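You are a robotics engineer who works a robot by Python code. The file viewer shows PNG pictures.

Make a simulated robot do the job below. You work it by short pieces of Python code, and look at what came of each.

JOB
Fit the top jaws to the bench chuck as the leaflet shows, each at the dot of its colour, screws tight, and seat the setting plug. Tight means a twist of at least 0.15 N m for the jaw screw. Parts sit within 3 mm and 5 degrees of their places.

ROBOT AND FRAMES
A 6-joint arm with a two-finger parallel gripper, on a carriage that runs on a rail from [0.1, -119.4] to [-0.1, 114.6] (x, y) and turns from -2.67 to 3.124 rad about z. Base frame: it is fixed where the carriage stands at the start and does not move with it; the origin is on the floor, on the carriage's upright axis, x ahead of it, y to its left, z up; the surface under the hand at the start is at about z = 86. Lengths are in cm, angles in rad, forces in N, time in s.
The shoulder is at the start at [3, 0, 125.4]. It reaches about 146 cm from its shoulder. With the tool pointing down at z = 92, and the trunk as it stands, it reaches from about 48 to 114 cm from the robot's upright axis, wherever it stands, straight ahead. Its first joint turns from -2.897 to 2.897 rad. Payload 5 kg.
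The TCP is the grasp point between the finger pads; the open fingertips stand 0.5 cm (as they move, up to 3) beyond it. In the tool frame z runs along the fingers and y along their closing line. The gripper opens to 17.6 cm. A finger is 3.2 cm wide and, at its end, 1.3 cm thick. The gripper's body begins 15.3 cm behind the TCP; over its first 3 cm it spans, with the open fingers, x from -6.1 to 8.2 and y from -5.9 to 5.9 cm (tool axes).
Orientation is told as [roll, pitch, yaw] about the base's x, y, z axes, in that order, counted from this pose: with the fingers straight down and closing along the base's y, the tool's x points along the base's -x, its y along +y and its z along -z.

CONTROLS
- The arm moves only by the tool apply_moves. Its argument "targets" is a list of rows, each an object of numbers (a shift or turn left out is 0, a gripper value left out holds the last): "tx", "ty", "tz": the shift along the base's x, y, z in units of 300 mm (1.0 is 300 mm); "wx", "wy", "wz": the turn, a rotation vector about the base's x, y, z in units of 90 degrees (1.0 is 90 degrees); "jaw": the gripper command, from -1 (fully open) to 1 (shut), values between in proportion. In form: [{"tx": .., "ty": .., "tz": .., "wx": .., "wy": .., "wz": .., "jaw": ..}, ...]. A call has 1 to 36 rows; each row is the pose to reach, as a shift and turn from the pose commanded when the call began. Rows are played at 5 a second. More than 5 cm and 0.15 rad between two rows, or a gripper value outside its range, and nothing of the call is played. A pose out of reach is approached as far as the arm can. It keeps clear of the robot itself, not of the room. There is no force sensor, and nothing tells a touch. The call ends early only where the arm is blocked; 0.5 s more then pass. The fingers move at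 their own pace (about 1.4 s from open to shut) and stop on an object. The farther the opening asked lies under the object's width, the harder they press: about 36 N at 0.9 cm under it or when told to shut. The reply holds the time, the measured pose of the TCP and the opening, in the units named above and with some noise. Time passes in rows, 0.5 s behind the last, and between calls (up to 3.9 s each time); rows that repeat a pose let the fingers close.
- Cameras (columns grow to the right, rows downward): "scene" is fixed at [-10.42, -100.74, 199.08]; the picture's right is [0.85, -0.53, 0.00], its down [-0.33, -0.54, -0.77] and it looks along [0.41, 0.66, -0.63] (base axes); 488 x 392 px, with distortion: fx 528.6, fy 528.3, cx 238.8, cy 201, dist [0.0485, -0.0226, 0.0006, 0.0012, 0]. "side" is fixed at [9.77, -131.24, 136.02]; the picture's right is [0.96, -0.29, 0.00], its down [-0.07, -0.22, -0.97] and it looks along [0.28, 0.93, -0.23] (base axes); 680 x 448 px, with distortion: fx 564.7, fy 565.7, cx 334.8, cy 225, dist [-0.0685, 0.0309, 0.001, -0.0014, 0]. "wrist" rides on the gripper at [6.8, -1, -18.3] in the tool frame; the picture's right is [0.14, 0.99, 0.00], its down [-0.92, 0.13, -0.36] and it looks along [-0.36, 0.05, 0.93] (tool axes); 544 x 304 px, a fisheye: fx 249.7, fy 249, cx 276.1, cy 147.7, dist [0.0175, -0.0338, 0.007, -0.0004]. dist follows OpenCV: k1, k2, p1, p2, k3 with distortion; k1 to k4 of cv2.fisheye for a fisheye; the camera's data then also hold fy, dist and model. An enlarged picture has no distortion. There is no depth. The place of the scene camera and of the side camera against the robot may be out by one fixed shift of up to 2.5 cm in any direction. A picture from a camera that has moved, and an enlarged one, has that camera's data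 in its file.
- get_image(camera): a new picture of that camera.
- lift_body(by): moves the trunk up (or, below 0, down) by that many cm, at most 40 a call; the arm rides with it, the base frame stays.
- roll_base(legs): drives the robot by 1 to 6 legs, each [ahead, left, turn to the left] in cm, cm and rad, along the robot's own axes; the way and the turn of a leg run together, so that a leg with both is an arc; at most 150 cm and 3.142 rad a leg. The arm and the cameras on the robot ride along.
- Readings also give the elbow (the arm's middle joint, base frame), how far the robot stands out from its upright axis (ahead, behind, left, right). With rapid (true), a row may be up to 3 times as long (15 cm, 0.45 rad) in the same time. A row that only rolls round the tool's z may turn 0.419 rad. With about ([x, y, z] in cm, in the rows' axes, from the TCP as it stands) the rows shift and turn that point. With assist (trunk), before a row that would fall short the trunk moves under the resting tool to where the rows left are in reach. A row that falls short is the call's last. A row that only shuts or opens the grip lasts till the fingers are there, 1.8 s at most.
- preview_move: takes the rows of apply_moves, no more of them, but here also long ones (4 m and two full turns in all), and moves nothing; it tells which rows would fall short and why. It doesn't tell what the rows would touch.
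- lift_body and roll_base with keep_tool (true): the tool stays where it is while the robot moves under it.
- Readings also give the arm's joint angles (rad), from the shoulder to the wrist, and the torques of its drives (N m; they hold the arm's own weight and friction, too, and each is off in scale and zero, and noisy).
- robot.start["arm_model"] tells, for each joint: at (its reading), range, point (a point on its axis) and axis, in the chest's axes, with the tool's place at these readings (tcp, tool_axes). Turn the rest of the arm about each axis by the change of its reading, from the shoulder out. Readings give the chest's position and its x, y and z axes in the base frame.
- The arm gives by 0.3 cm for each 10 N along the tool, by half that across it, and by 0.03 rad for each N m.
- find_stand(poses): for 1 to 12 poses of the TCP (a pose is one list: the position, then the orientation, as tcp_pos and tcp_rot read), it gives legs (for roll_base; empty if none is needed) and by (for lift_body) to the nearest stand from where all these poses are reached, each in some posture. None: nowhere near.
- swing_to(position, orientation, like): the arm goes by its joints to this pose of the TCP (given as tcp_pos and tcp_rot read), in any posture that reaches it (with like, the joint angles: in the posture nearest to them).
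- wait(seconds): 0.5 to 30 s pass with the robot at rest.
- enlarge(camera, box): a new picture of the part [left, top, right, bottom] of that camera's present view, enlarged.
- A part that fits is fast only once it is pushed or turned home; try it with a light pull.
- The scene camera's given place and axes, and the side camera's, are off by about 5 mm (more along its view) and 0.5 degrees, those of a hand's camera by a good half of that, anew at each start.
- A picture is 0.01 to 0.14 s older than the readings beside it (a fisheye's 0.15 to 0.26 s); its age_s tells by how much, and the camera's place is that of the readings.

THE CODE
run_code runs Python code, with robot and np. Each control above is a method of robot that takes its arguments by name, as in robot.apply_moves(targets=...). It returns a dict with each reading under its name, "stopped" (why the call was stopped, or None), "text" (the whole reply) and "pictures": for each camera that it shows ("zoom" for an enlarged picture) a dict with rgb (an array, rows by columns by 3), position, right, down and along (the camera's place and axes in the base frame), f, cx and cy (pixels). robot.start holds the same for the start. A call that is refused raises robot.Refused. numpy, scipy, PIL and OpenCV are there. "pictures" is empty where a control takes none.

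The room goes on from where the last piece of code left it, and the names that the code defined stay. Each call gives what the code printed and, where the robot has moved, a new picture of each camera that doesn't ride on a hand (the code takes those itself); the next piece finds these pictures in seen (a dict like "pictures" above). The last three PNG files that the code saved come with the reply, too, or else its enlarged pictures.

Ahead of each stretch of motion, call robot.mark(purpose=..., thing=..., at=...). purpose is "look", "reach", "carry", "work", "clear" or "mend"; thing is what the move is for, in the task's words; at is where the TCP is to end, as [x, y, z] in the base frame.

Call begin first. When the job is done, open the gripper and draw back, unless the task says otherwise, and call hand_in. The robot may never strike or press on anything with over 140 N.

Request:
begin()

```text
The code runs in /workdir/runs/start0.
t: 0.0
tcp_pos: [56.58, -37.64, 119.14]
tcp_rot: [0.0, 0.0, -0.001]
grip_width: 17.58
joint angles: [0.613, 0.405, 0.0, 1.974, 0.0, 0.763, -0.613]
joint torques: [-3.01, -44.3, 1.6, -18.58, 0.46, 0.02, 0.0]
elbow: [27.35, -17.07, 183.21]
trunk travel left (down, up): [-22.1, 12.9]
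robot x, y, heading: [0.02, 0.17, 0.001]
stands out: [63.8, 24.7, 137.6, 142.4]
chest position: [-0.05, -0.03, 125.55]
chest axes: [[1.0, 0.0, 0.0], [0.0, 1.0, 0.0], [0.0, 0.0, 1.0]]
at 0 s; pictures: scene, side
```

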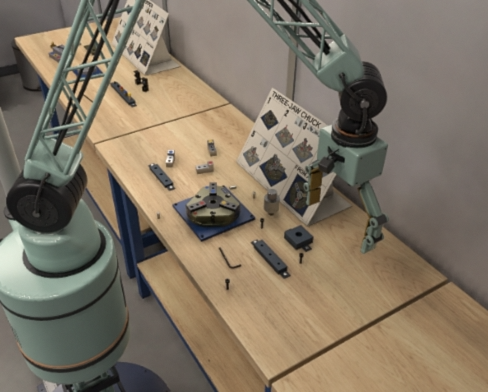

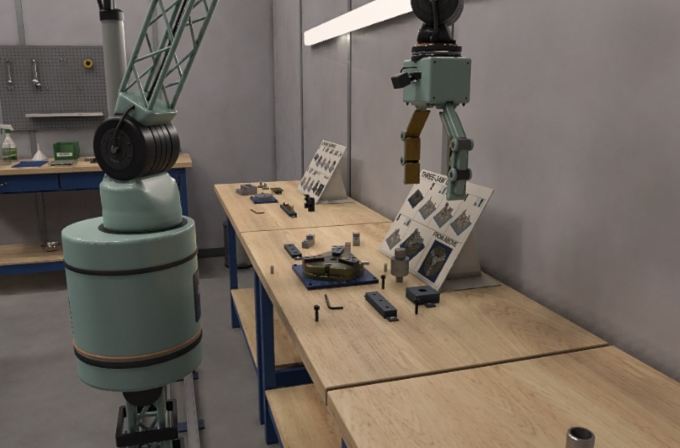

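```python
import numpy as np, cv2
from PIL import Image
print(robot.start.keys())
print(robot.start.get('arm_model'))
def save(p,name,scale=1):
    im=Image.fromarray(p['rgb'].astype(np.uint8))
    if scale!=1: im=im.resize((int(im.width*scale),int(im.height*scale)),Image.LANCZOS)
    im.save(name)
def enl(cam,box,name,scale=1):
    r=robot.enlarge(camera=cam,box=box)
    p=r['pictures']['zoom']; save(p,name,scale); print(p['rgb'].shape,{k:v for k,v in p.items() if k!='rgb'})
    return p
z1=enl('scene',[230,80,345,230],'a.png')
z2=enl('scene',[140,130,260,250],'b.png')
z3=enl('scene',[205,180,325,300],'c.png')
```

```text
dict_keys(['stopped', 'text', 't', 'tcp_pos', 'tcp_rot', 'grip_width', 'joint angles', 'joint torques', 'elbow', 'trunk travel left (down, up)', 'robot x, y, heading', 'stands out', 'chest position', 'chest axes', 'pictures', 'arm_model'])
{'at': [0.61209, 0.40492, 0.0, 1.97414, -0.00017, 0.76253, -0.61209], 'range': [[-2.86234, 2.86234], [-1.46608, 2.05949], [0.0, 0.0], [0.03491, 2.56563], [-2.86234, 2.86234], [-2.00713, 2.00713], [-3.00197, 3.00197]], 'point': [[3.0, 0.0, -17.8], [3.0, 0.0, 0.0], [9.28, -4.41, 17.91], [27.33, -17.08, 57.93], [38.51, -24.92, 50.16], [56.59, -37.62, 27.03], [56.59, -37.62, 20.03]], 'axis': [[0.0, 0.0, -1.0], [0.5745, 0.8185, 0.0], [0.0, 0.0, 0.0], [0.5745, 0.8185, 0.0], [0.5654, -0.3969, -0.7231], [0.5745, 0.8185, -0.0001], [-0.0001, 0.0, -1.0]], 'slides': [False, False, False, False, False, False, False], 'tcp': [56.59, -37.62, -6.27], 'tool_axes': [[-1.0, -0.0001, 0.0001], [-0.0001, 1.0, 0.0], [-0.0001, 0.0, -1.0]]}
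(392, 488, 3) {'position': array([ -10.42, -100.74,  199.08]), 'right': array([ 0.8507, -0.5256,  0.    ]), 'down': array([-0.3323, -0.5379, -0.7747]), 'along': array([ 0.4072,  0.6591, -0.6323]), 'f': 1382.0, 'cx': 117.0, 'cy': 315.7, 'age_s': 0.097}
(392, 488, 3) {'position': array([ -10.42, -100.74,  199.08]), 'right': array([ 0.8507, -0.5256,  0.    ]), 'down': array([-0.3323, -0.5379, -0.7747]), 'along': array([ 0.4072,  0.6591, -0.6323]), 'f': 1725.7, 'cx': 370.6, 'cy': 231.8, 'age_s': 0.097}
(392, 488, 3) {'position': array([ -10.42, -100.74,  199.08]), 'right': array([ 0.8507, -0.5256,  0.    ]), 'down': array([-0.3323, -0.5379, -0.7747]), 'along': array([ 0.4072,  0.6591, -0.6323]), 'f': 1728.1, 'cx': 158.5, 'cy': 68.5, 'age_s': 0.097}
at 0 s; pictures: a.png, b.png, c.png
```

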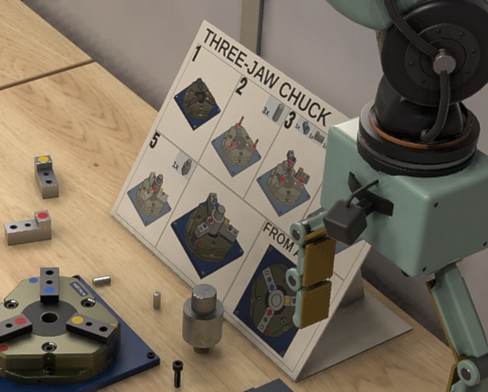

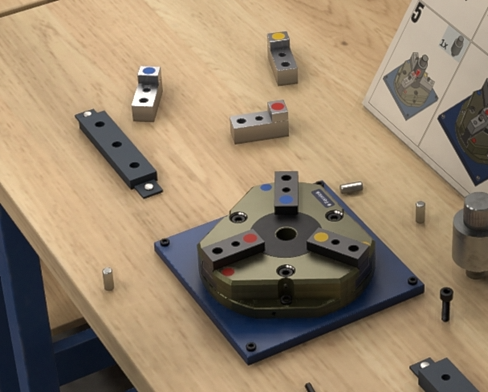

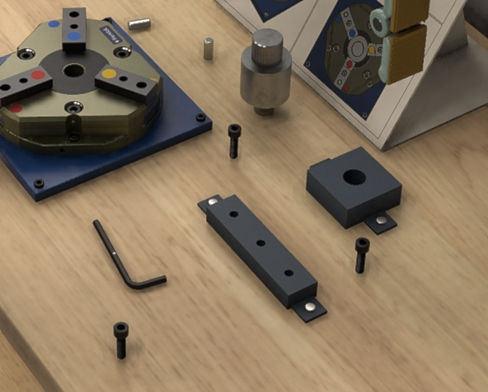

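```python
z4=enl('side',[375,165,500,295],'a.png',2)
z5=enl('scene',[245,85,335,160],'b.png',2)
r=robot.get_image(camera='wrist'); w0=r['pictures']['wrist']; save(w0,'c.png',2); print({k:v for k,v in w0.items() if k!='rgb'})
```

```text
(449, 680, 3) {'position': array([   9.77, -131.24,  136.02]), 'right': array([ 0.958 , -0.2869,  0.    ]), 'down': array([-0.0659, -0.2199, -0.9733]), 'along': array([ 0.2792,  0.9324, -0.2296]), 'f': 1939.3, 'cx': -15.3, 'cy': 207.5, 'age_s': 0.075}
(392, 488, 3) {'position': array([ -10.42, -100.74,  199.08]), 'right': array([ 0.8507, -0.5256,  0.    ]), 'down': array([-0.3323, -0.5379, -0.7747]), 'along': array([ 0.4072,  0.6591, -0.6323]), 'f': 2762.3, 'cx': -22.9, 'cy': 605.4, 'age_s': 0.097}
{'position': array([ 49.62, -38.57, 137.45]), 'right': array([-1.388e-01,  9.903e-01, -8.000e-04]), 'down': array([0.9229, 0.1296, 0.3627]), 'along': array([ 0.3592,  0.0496, -0.932 ]), 'f': 249.7, 'cx': 276.1, 'cy': 147.7, 'fy': 249.0, 'dist': array([ 0.0175, -0.0338,  0.007 , -0.0004]), 'model': 'fisheye', 'age_s': 0.168}
at 0 s; pictures: a.png, b.png, c.png
```

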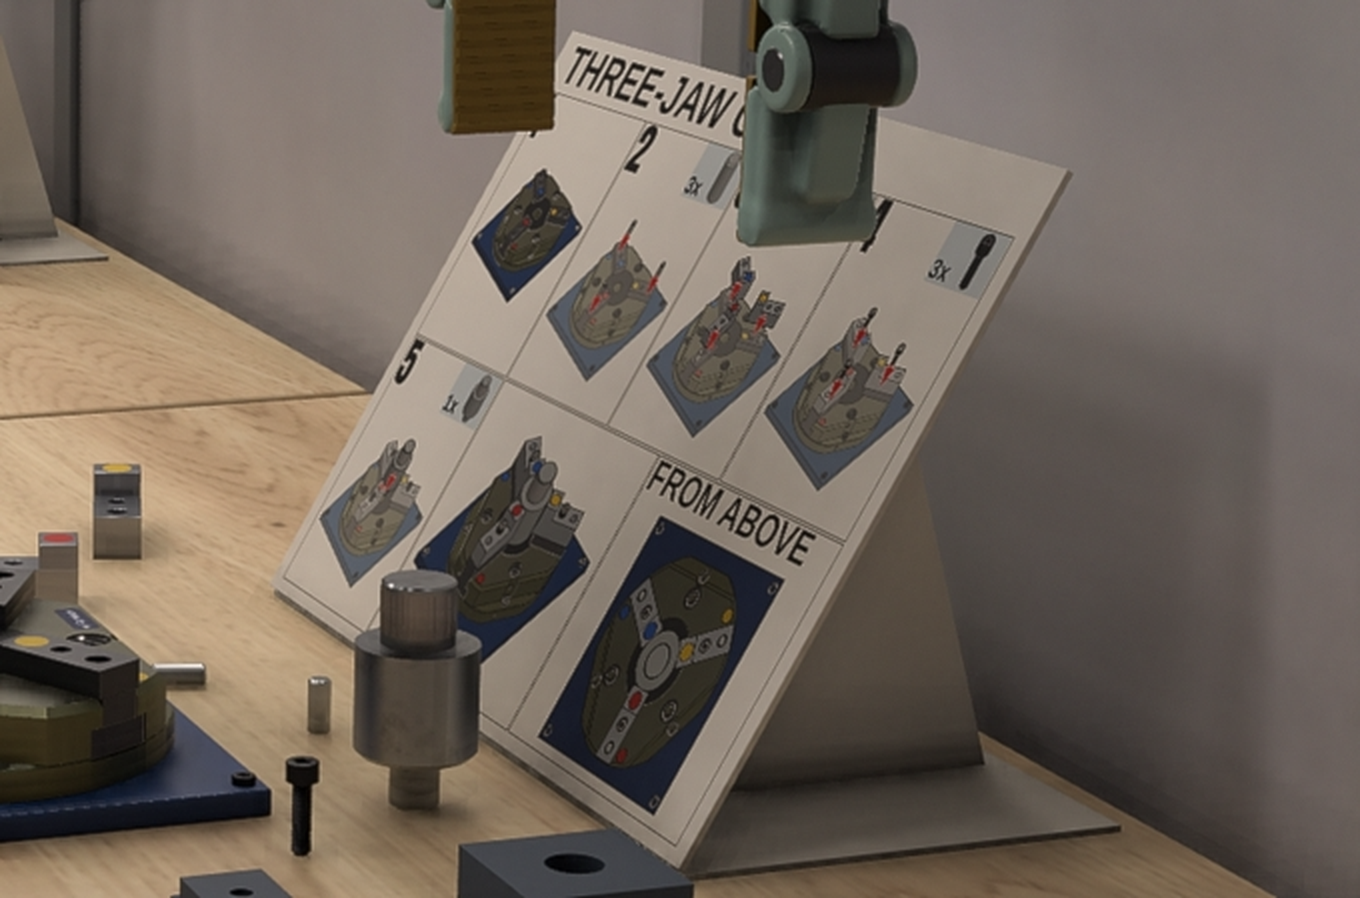

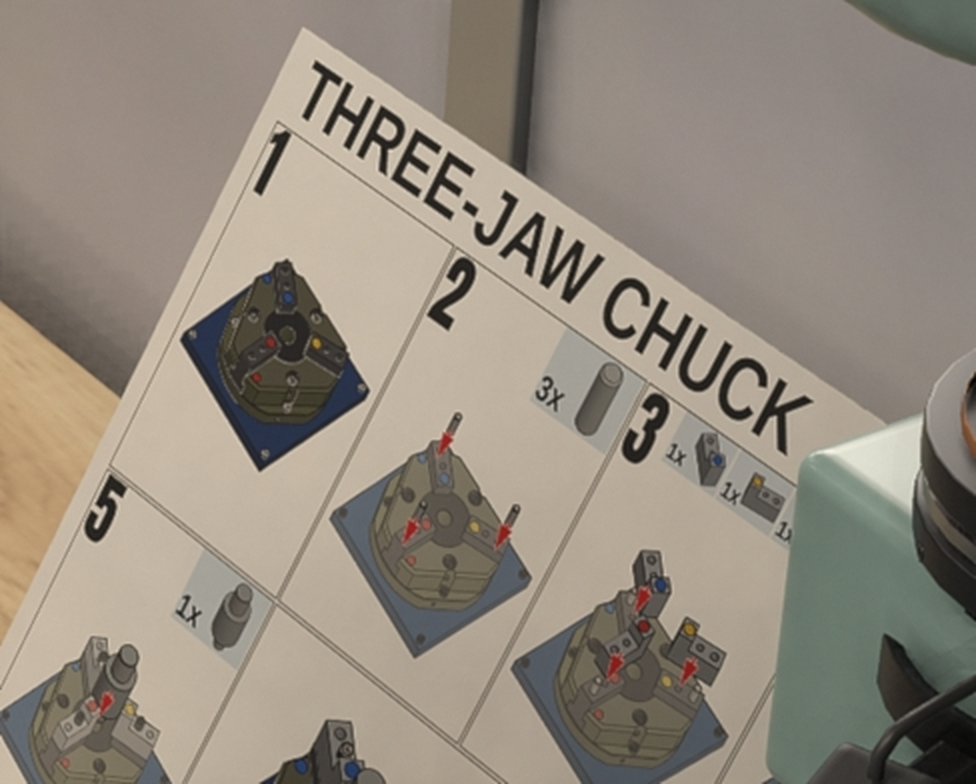

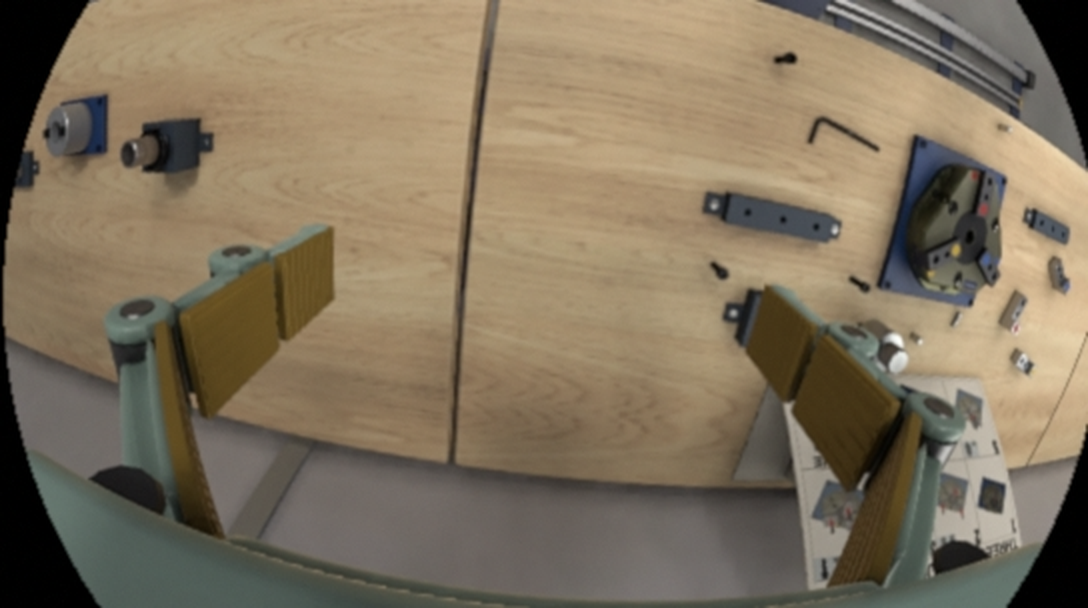

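```python
z=enl('side',[400,190,490,250],'a.png',2)
z=enl('side',[380,225,480,292],'b.png',2)
z=enl('scene',[250,120,325,185],'c.png',2)
```

```text
(449, 680, 3) {'position': array([   9.77, -131.24,  136.02]), 'right': array([ 0.958 , -0.2869,  0.    ]), 'down': array([-0.0659, -0.2199, -0.9733]), 'along': array([ 0.2792,  0.9324, -0.2296]), 'f': 4207.3, 'cx': -485.6, 'cy': 262.2, 'age_s': 0.075}
(449, 680, 3) {'position': array([   9.77, -131.24,  136.02]), 'right': array([ 0.958 , -0.2869,  0.    ]), 'down': array([-0.0659, -0.2199, -0.9733]), 'along': array([ 0.2792,  0.9324, -0.2296]), 'f': 3773.8, 'cx': -299.5, 'cy': -0.1, 'age_s': 0.075}
(392, 488, 3) {'position': array([ -10.42, -100.74,  199.08]), 'right': array([ 0.8507, -0.5256,  0.    ]), 'down': array([-0.3323, -0.5379, -0.7747]), 'along': array([ 0.4072,  0.6591, -0.6323]), 'f': 3187.9, 'cx': -49.1, 'cy': 488.1, 'age_s': 0.097}
at 0 s; pictures: a.png, b.png, c.png
```

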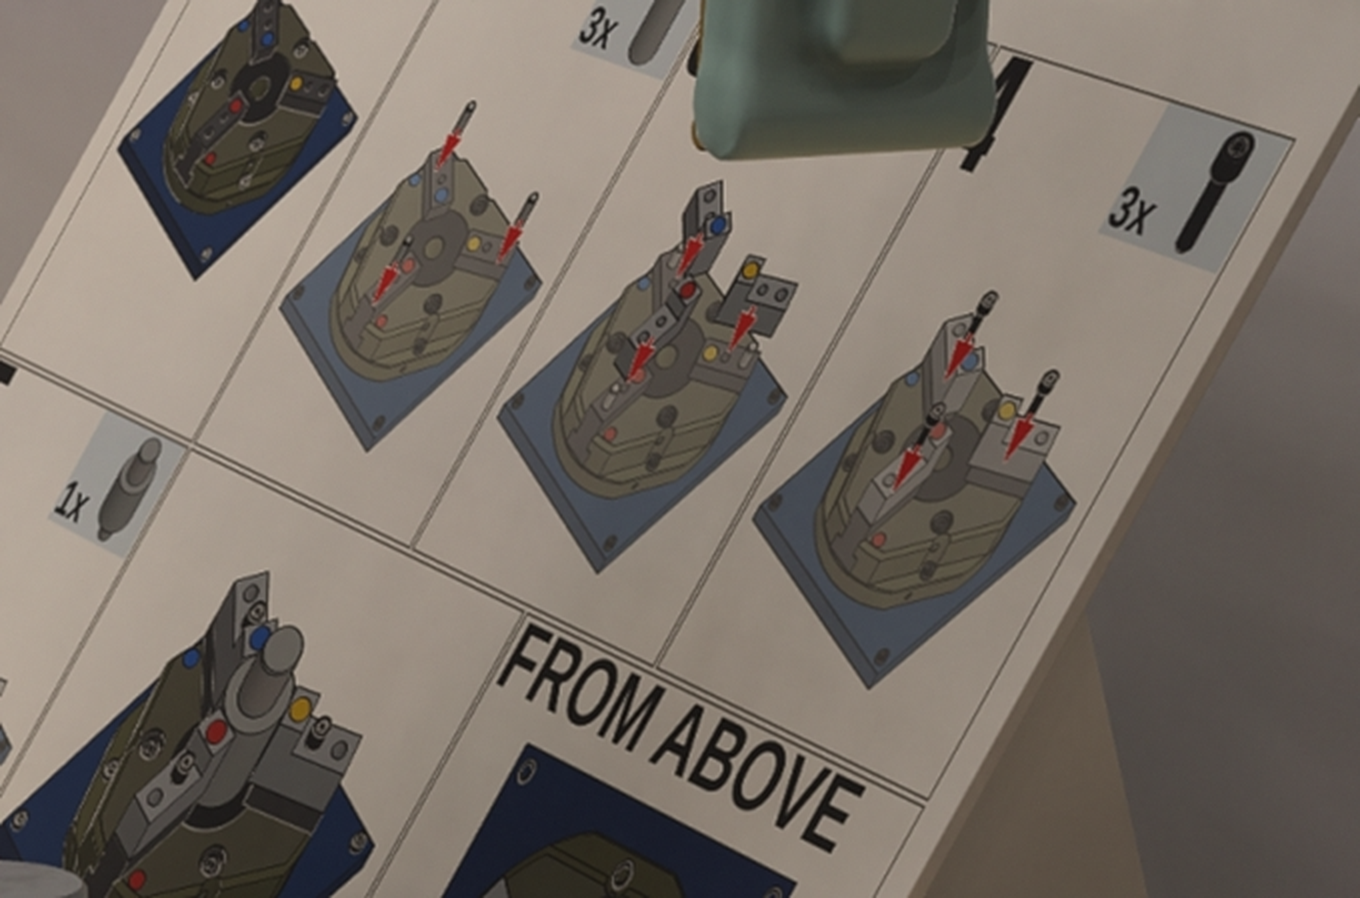

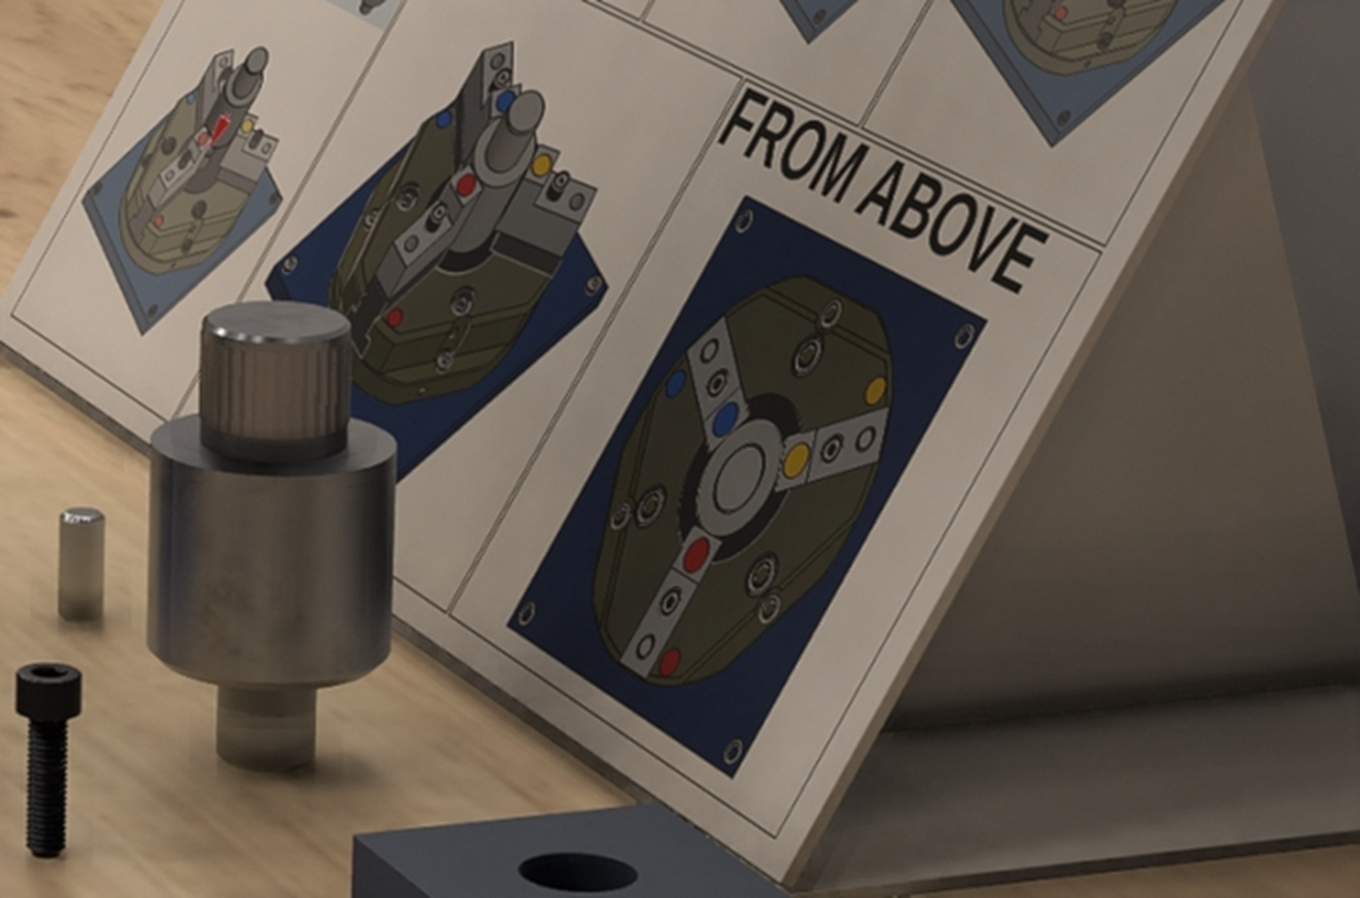

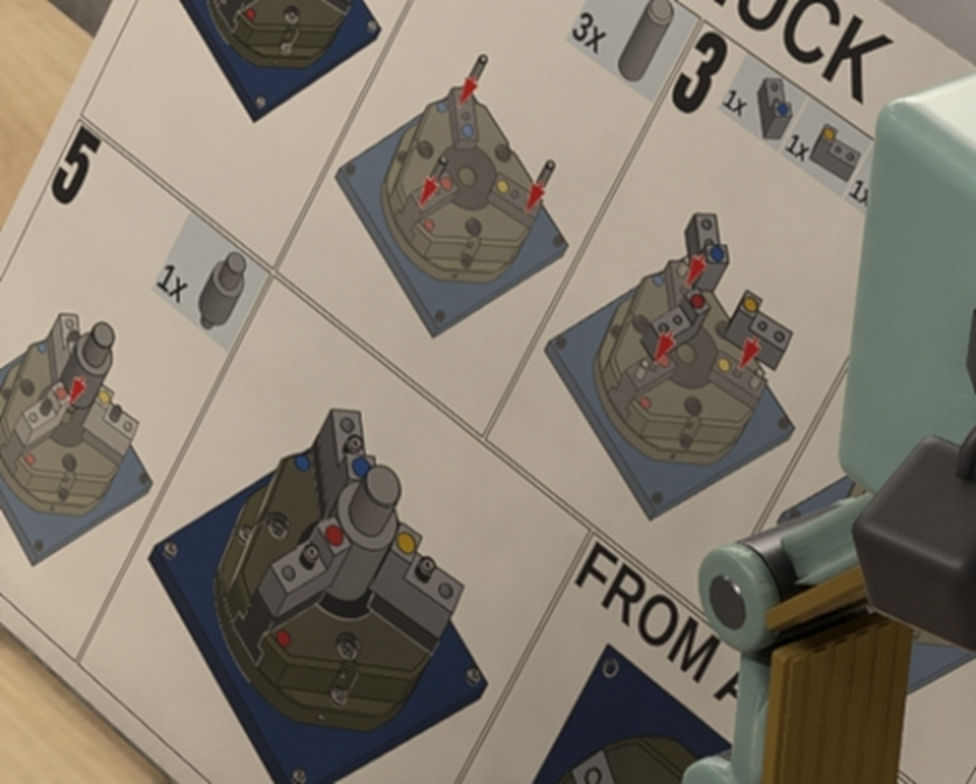

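```python
z=enl('scene',[172,172,254,238],'a.png',2)
z=enl('side',[280,228,393,303],'b.png',2)
z=enl('wrist',[430,55,544,195],'c.png',2)
```

```text
(392, 488, 3) {'position': array([ -10.42, -100.74,  199.08]), 'right': array([ 0.8507, -0.5256,  0.    ]), 'down': array([-0.3323, -0.5379, -0.7747]), 'along': array([ 0.4072,  0.6591, -0.6323]), 'f': 3136.4, 'cx': 397.0, 'cy': 172.1, 'age_s': 0.097}
(449, 680, 3) {'position': array([   9.77, -131.24,  136.02]), 'right': array([ 0.958 , -0.2869,  0.    ]), 'down': array([-0.0659, -0.2199, -0.9733]), 'along': array([ 0.2792,  0.9324, -0.2296]), 'f': 3379.1, 'cx': 329.6, 'cy': -17.7, 'age_s': 0.075}
(544, 544, 3) {'position': array([ 49.62, -38.57, 137.45]), 'right': array([-1.388e-01,  9.903e-01, -8.000e-04]), 'down': array([0.9229, 0.1296, 0.3627]), 'along': array([ 0.3592,  0.0496, -0.932 ]), 'f': 218.1, 'cx': 76.3, 'cy': 467.4, 'age_s': 0.168}
at 0 s; pictures: a.png, b.png, c.png
```

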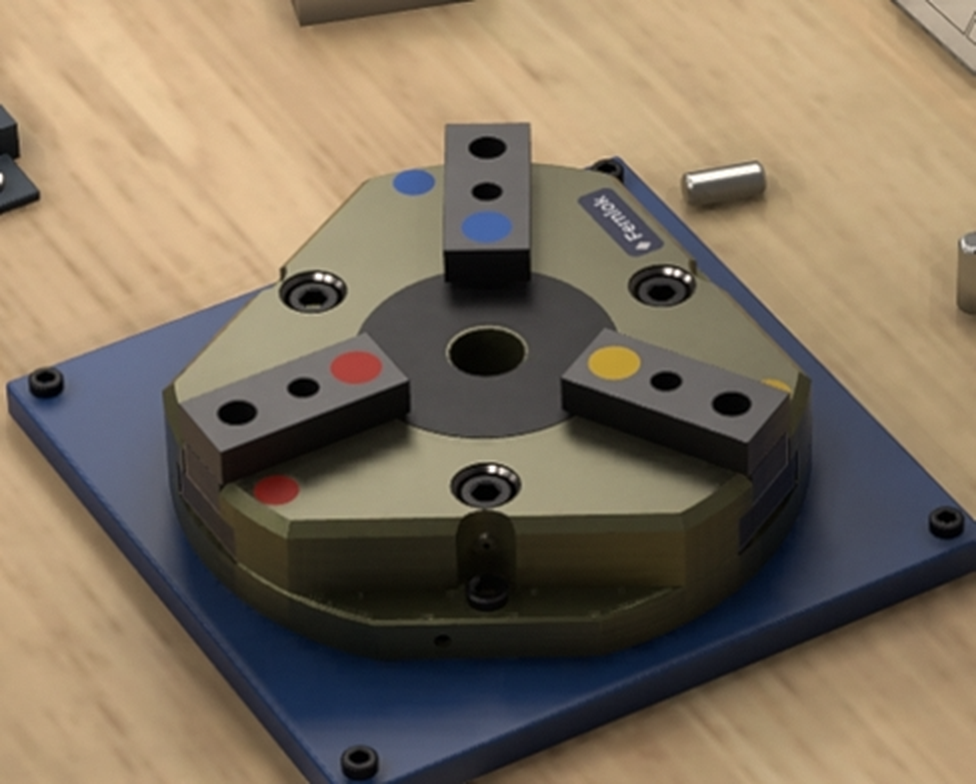

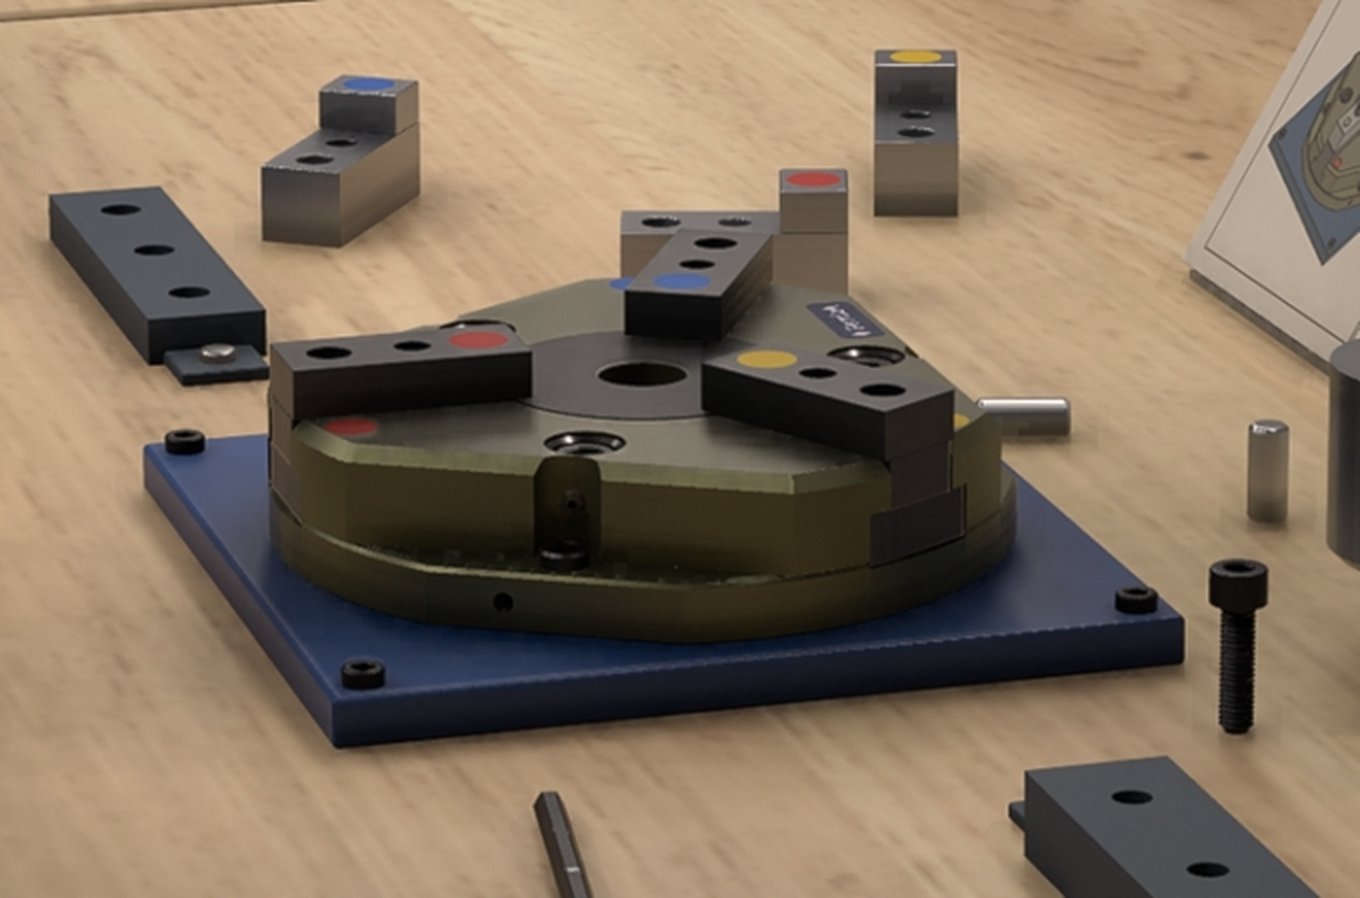

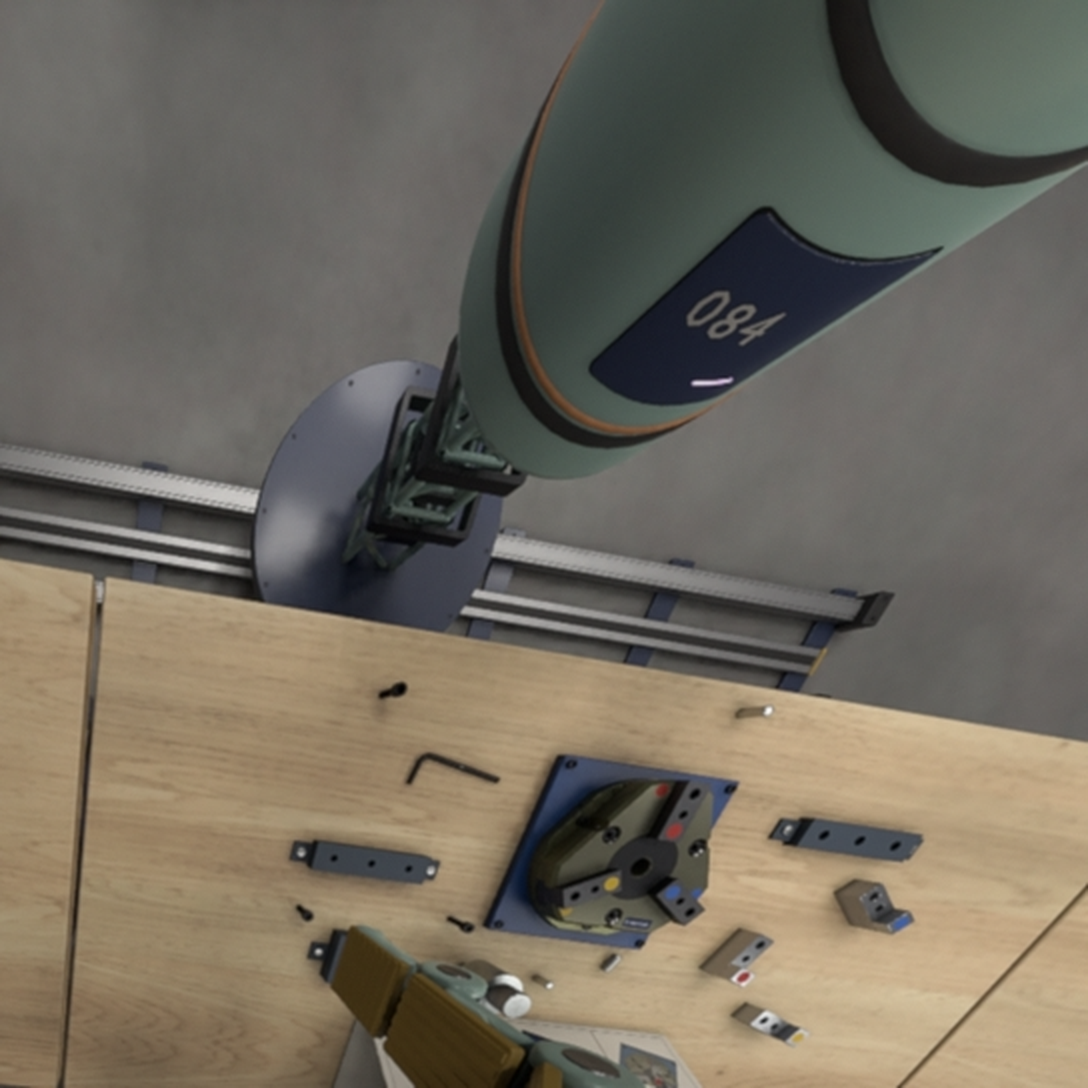

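```python
from scipy.spatial.transform import Rotation as Rot
np.set_printoptions(precision=3,suppress=True,linewidth=150)
def ray(p,uv,s=1):
    u=(uv[0]+0.5)/s-0.5; v=(uv[1]+0.5)/s-0.5
    d=np.array(p['right'])*(u-p['cx'])/p['f']+np.array(p['down'])*(v-p['cy'])/p['f']+np.array(p['along'])
    return np.array(p['position'],float),d/np.linalg.norm(d)
def tri(rays):
    A=np.zeros((3,3));b=np.zeros(3)
    for o,d in rays:
        M=np.eye(3)-np.outer(d,d);A+=M;b+=M@o
    x=np.linalg.solve(A,b)
    return x,[float(np.linalg.norm(np.cross(x-o,d))) for o,d in rays]
def onz(r,z):
    o,d=r; return o+d*(z-o[2])/d[2]
def proj(p,X,s=1):
    d=np.array(X)-p['position']; z=d@p['along']
    return (np.array([p['cx']+p['f']*(d@p['right'])/z,p['cy']+p['f']*(d@p['down'])/z])+0.5)*s-0.5
def enl(cam,box,name,scale=1):
    r=robot.enlarge(camera=cam,box=[float(b) for b in box])
    p=r['pictures']['zoom']; 
    if name: save(p,name,scale)
    return p
S1=enl('scene',[172,172,254,238],None); D1=enl('side',[280,228,393,303],None)
pts={'ro':((237,412),(329,352)),'ri':((303,387),(412,345)),'rd':((356,367),(478,340)),
'bo':((487,147),(716,243)),'bi':((487,190),(696,264)),'bd':((486,227),(682,281)),
'yo':((731,403),(883,389)),'yi':((666,380),(818,372)),'yd':((614,362),(767,359)),'c':((487,351),(642,373)),
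'pl_s1':((45,380),(184,437)),'pl_s2':((359,757),(362,668)),'pl_s3':((946,519),(1136,595))}
P0={}
for k,(a,b) in pts.items():
    x,e=tri([ray(S1,a,2),ray(D1,b,2)]);P0[k]=x;print(k,x,np.round(e,2))
S2=enl('scene',[140,130,222,196],'a.png',2)
S3=enl('scene',[215,228,297,294],'b.png',2)
D3=enl('side',[305,268,418,343],'c.png',2)
```

```text
ro [45.919 18.435 90.137] [0.5 0.5]
ri [47.949 18.429 90.138] [0.5 0.5]
rd [49.586 18.434 90.126] [0.49 0.49]
bo [57.613 25.279 90.037] [0.52 0.52]
bi [56.569 23.485 90.071] [0.49 0.49]
bd [55.725 21.997 90.097] [0.52 0.52]
yo [57.489 11.636 90.19 ] [0.5 0.5]
yi [56.489 13.424 90.176] [0.49 0.49]
yd [55.691 14.87  90.149] [0.49 0.49]
c [53.655 18.405 88.961] [0.5 0.5]
pl_s1 [44.411 27.808 85.363] [0.54 0.54]
pl_s2 [44.332  9.089 85.534] [0.48 0.48]
pl_s3 [62.867  9.056 85.473] [0.5 0.5]
at 0 s; pictures: a.png, b.png, c.png
```

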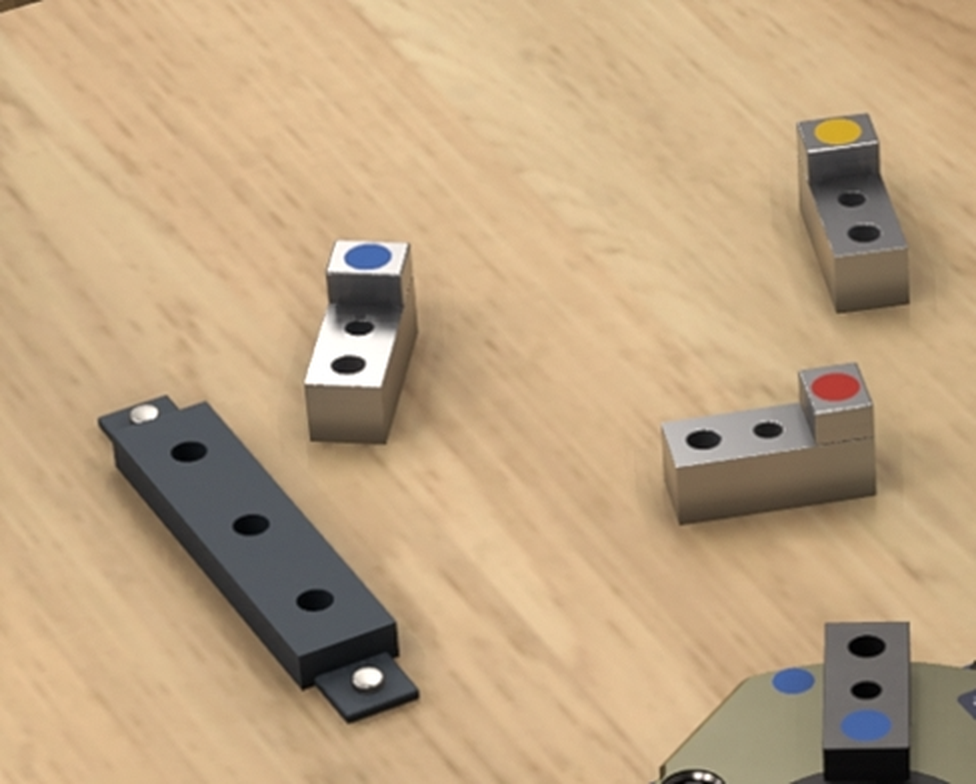

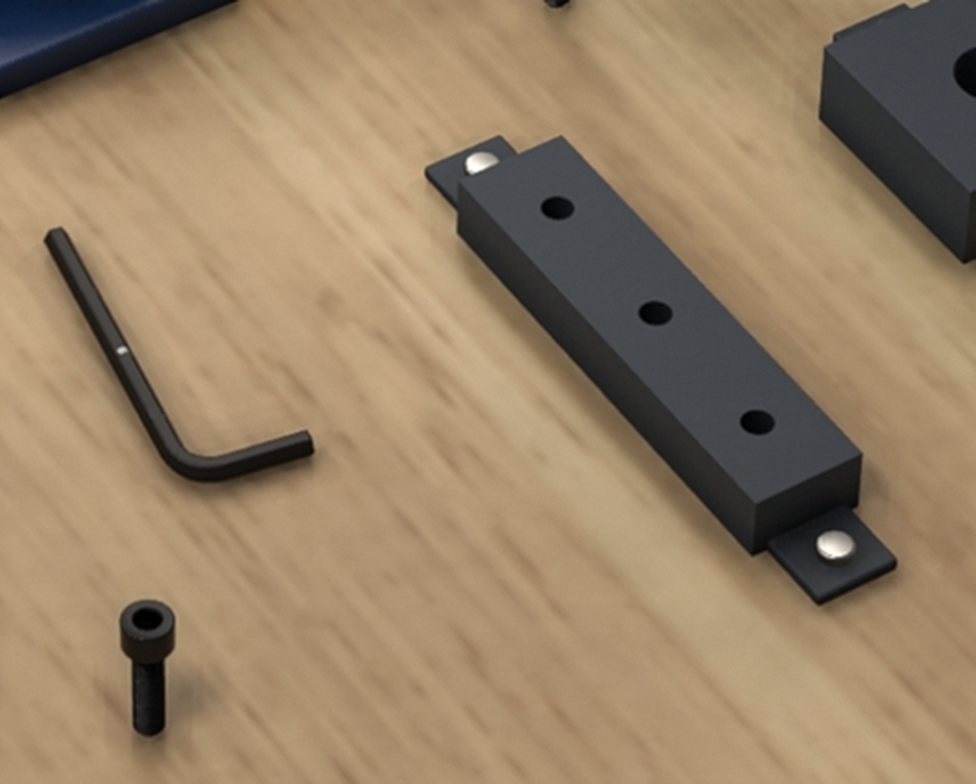

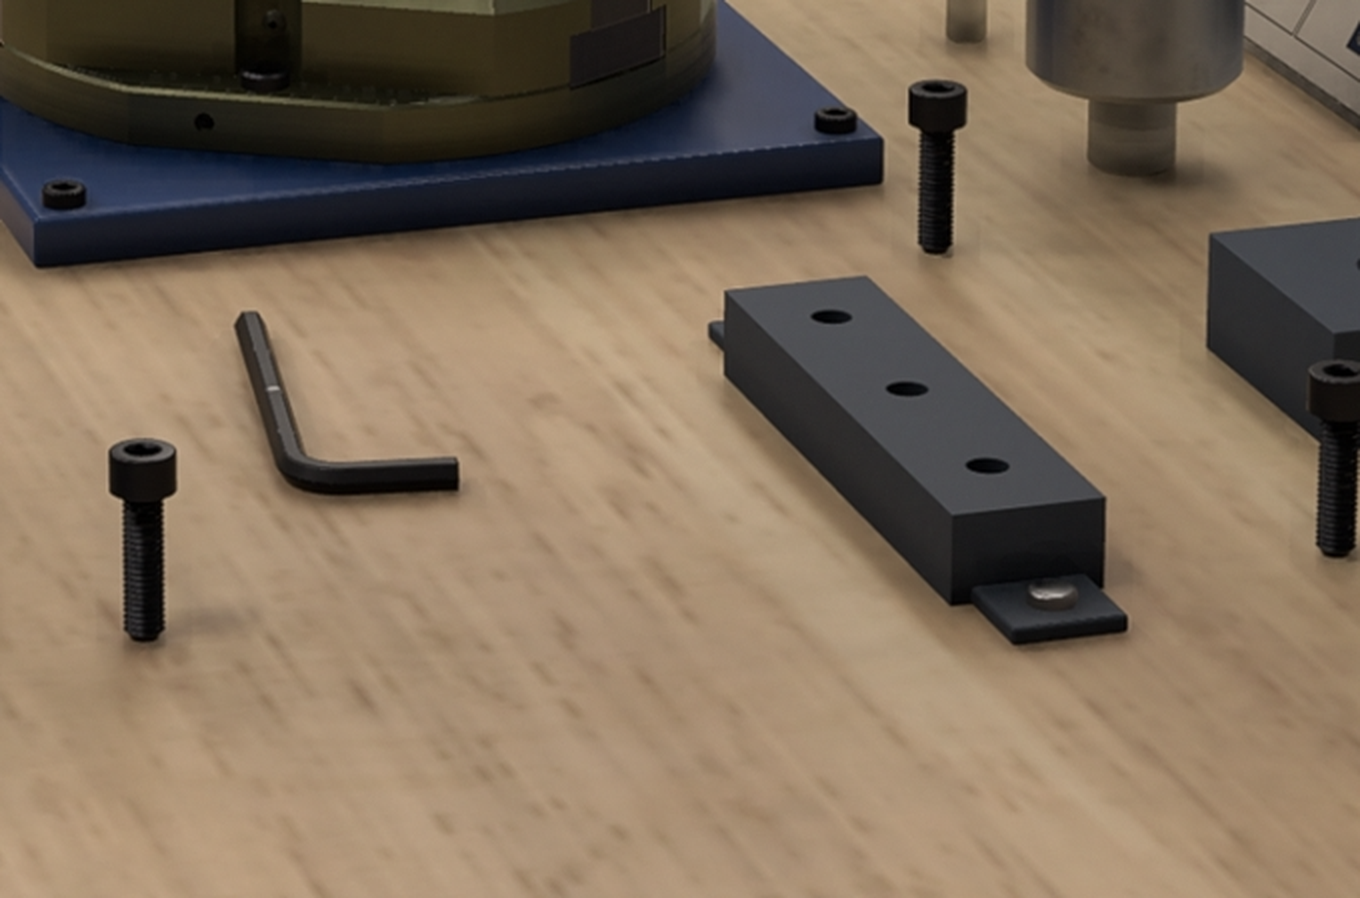

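```python
S4=enl('scene',[222,172,304,238],'a.png',2)
D4=enl('side',[345,235,458,322],'b.png',2)
S5=enl('scene',[255,215,337,281],'c.png',2)
```

```text
at 0 s; pictures: a.png, b.png, c.png
```

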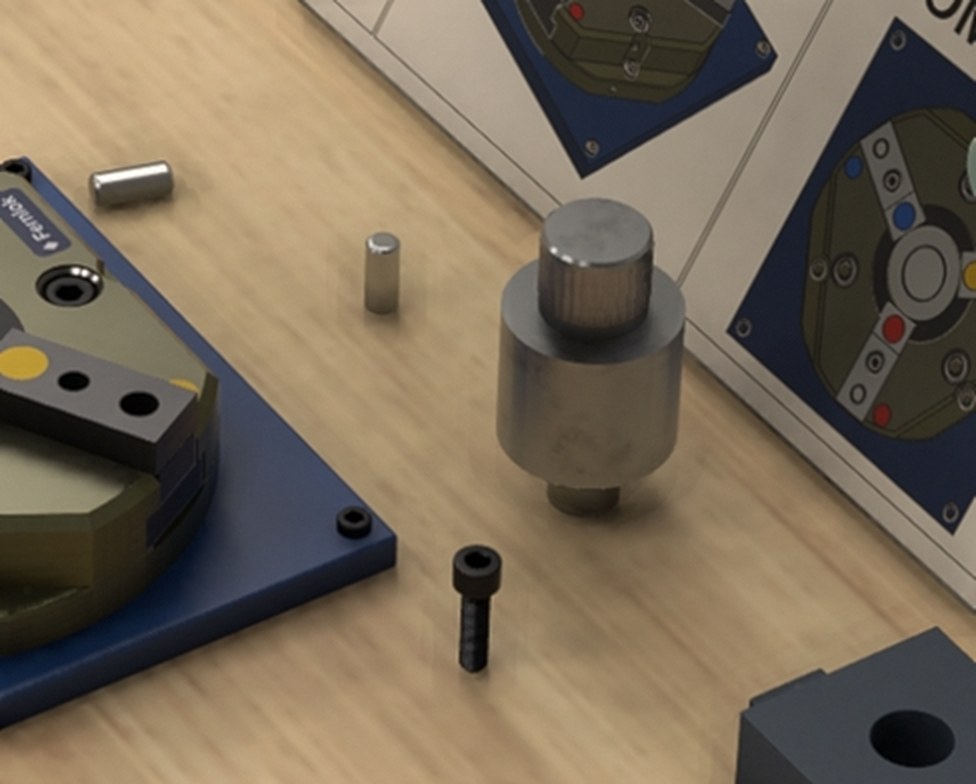

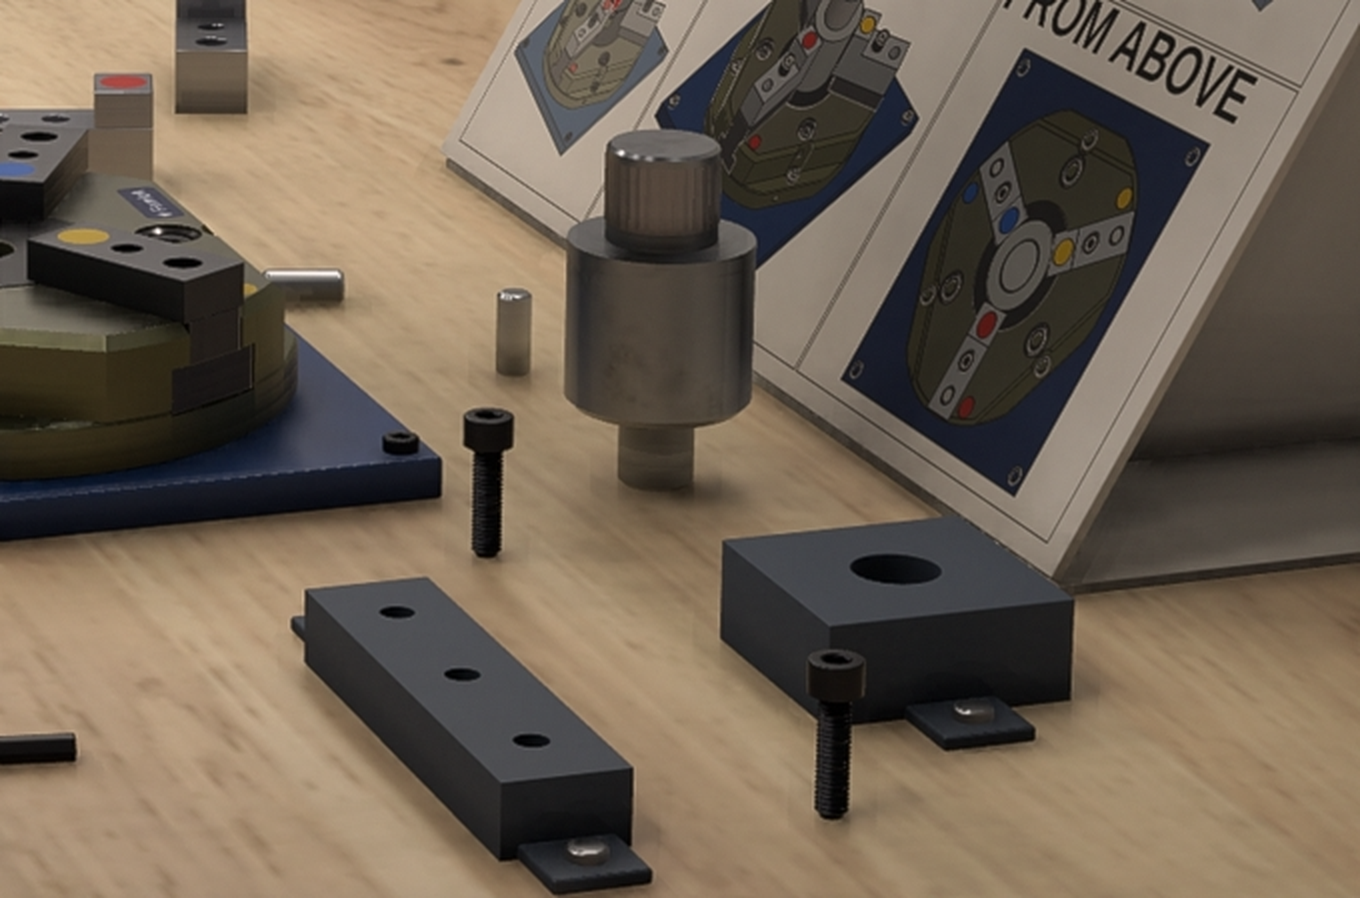

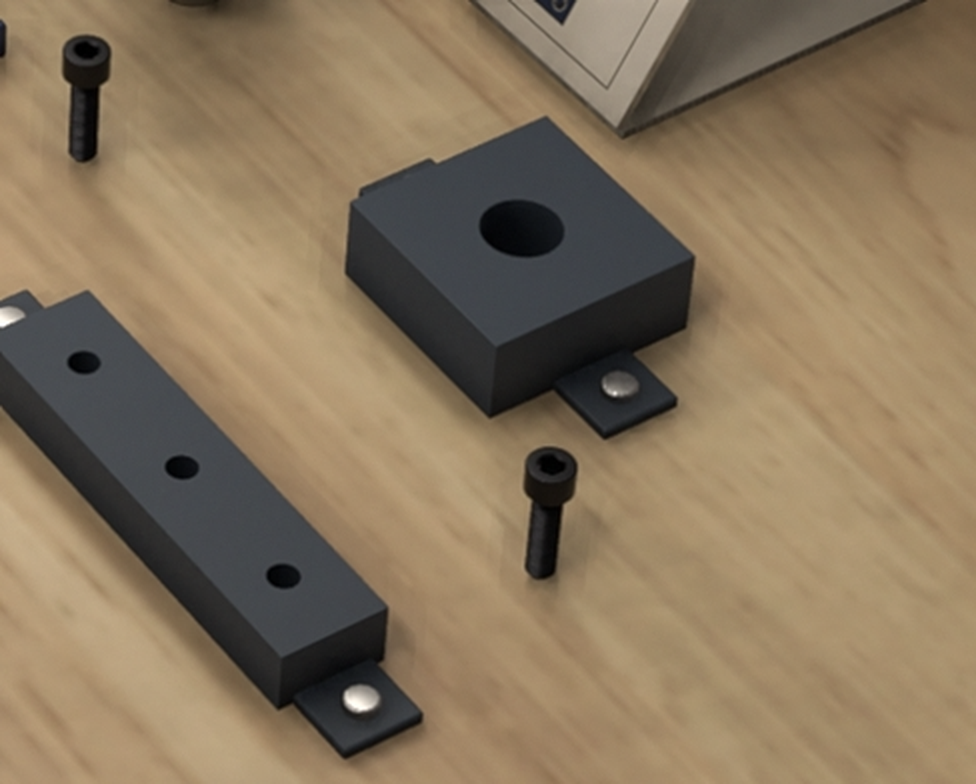

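```python
S6=enl('scene',[120,185,202,251],'a.png',2)
D6=enl('side',[240,228,353,303],'b.png',2)
D7=enl('side',[370,95,500,210],'c.png',2)
```

```text
at 0 s; pictures: a.png, b.png, c.png
```

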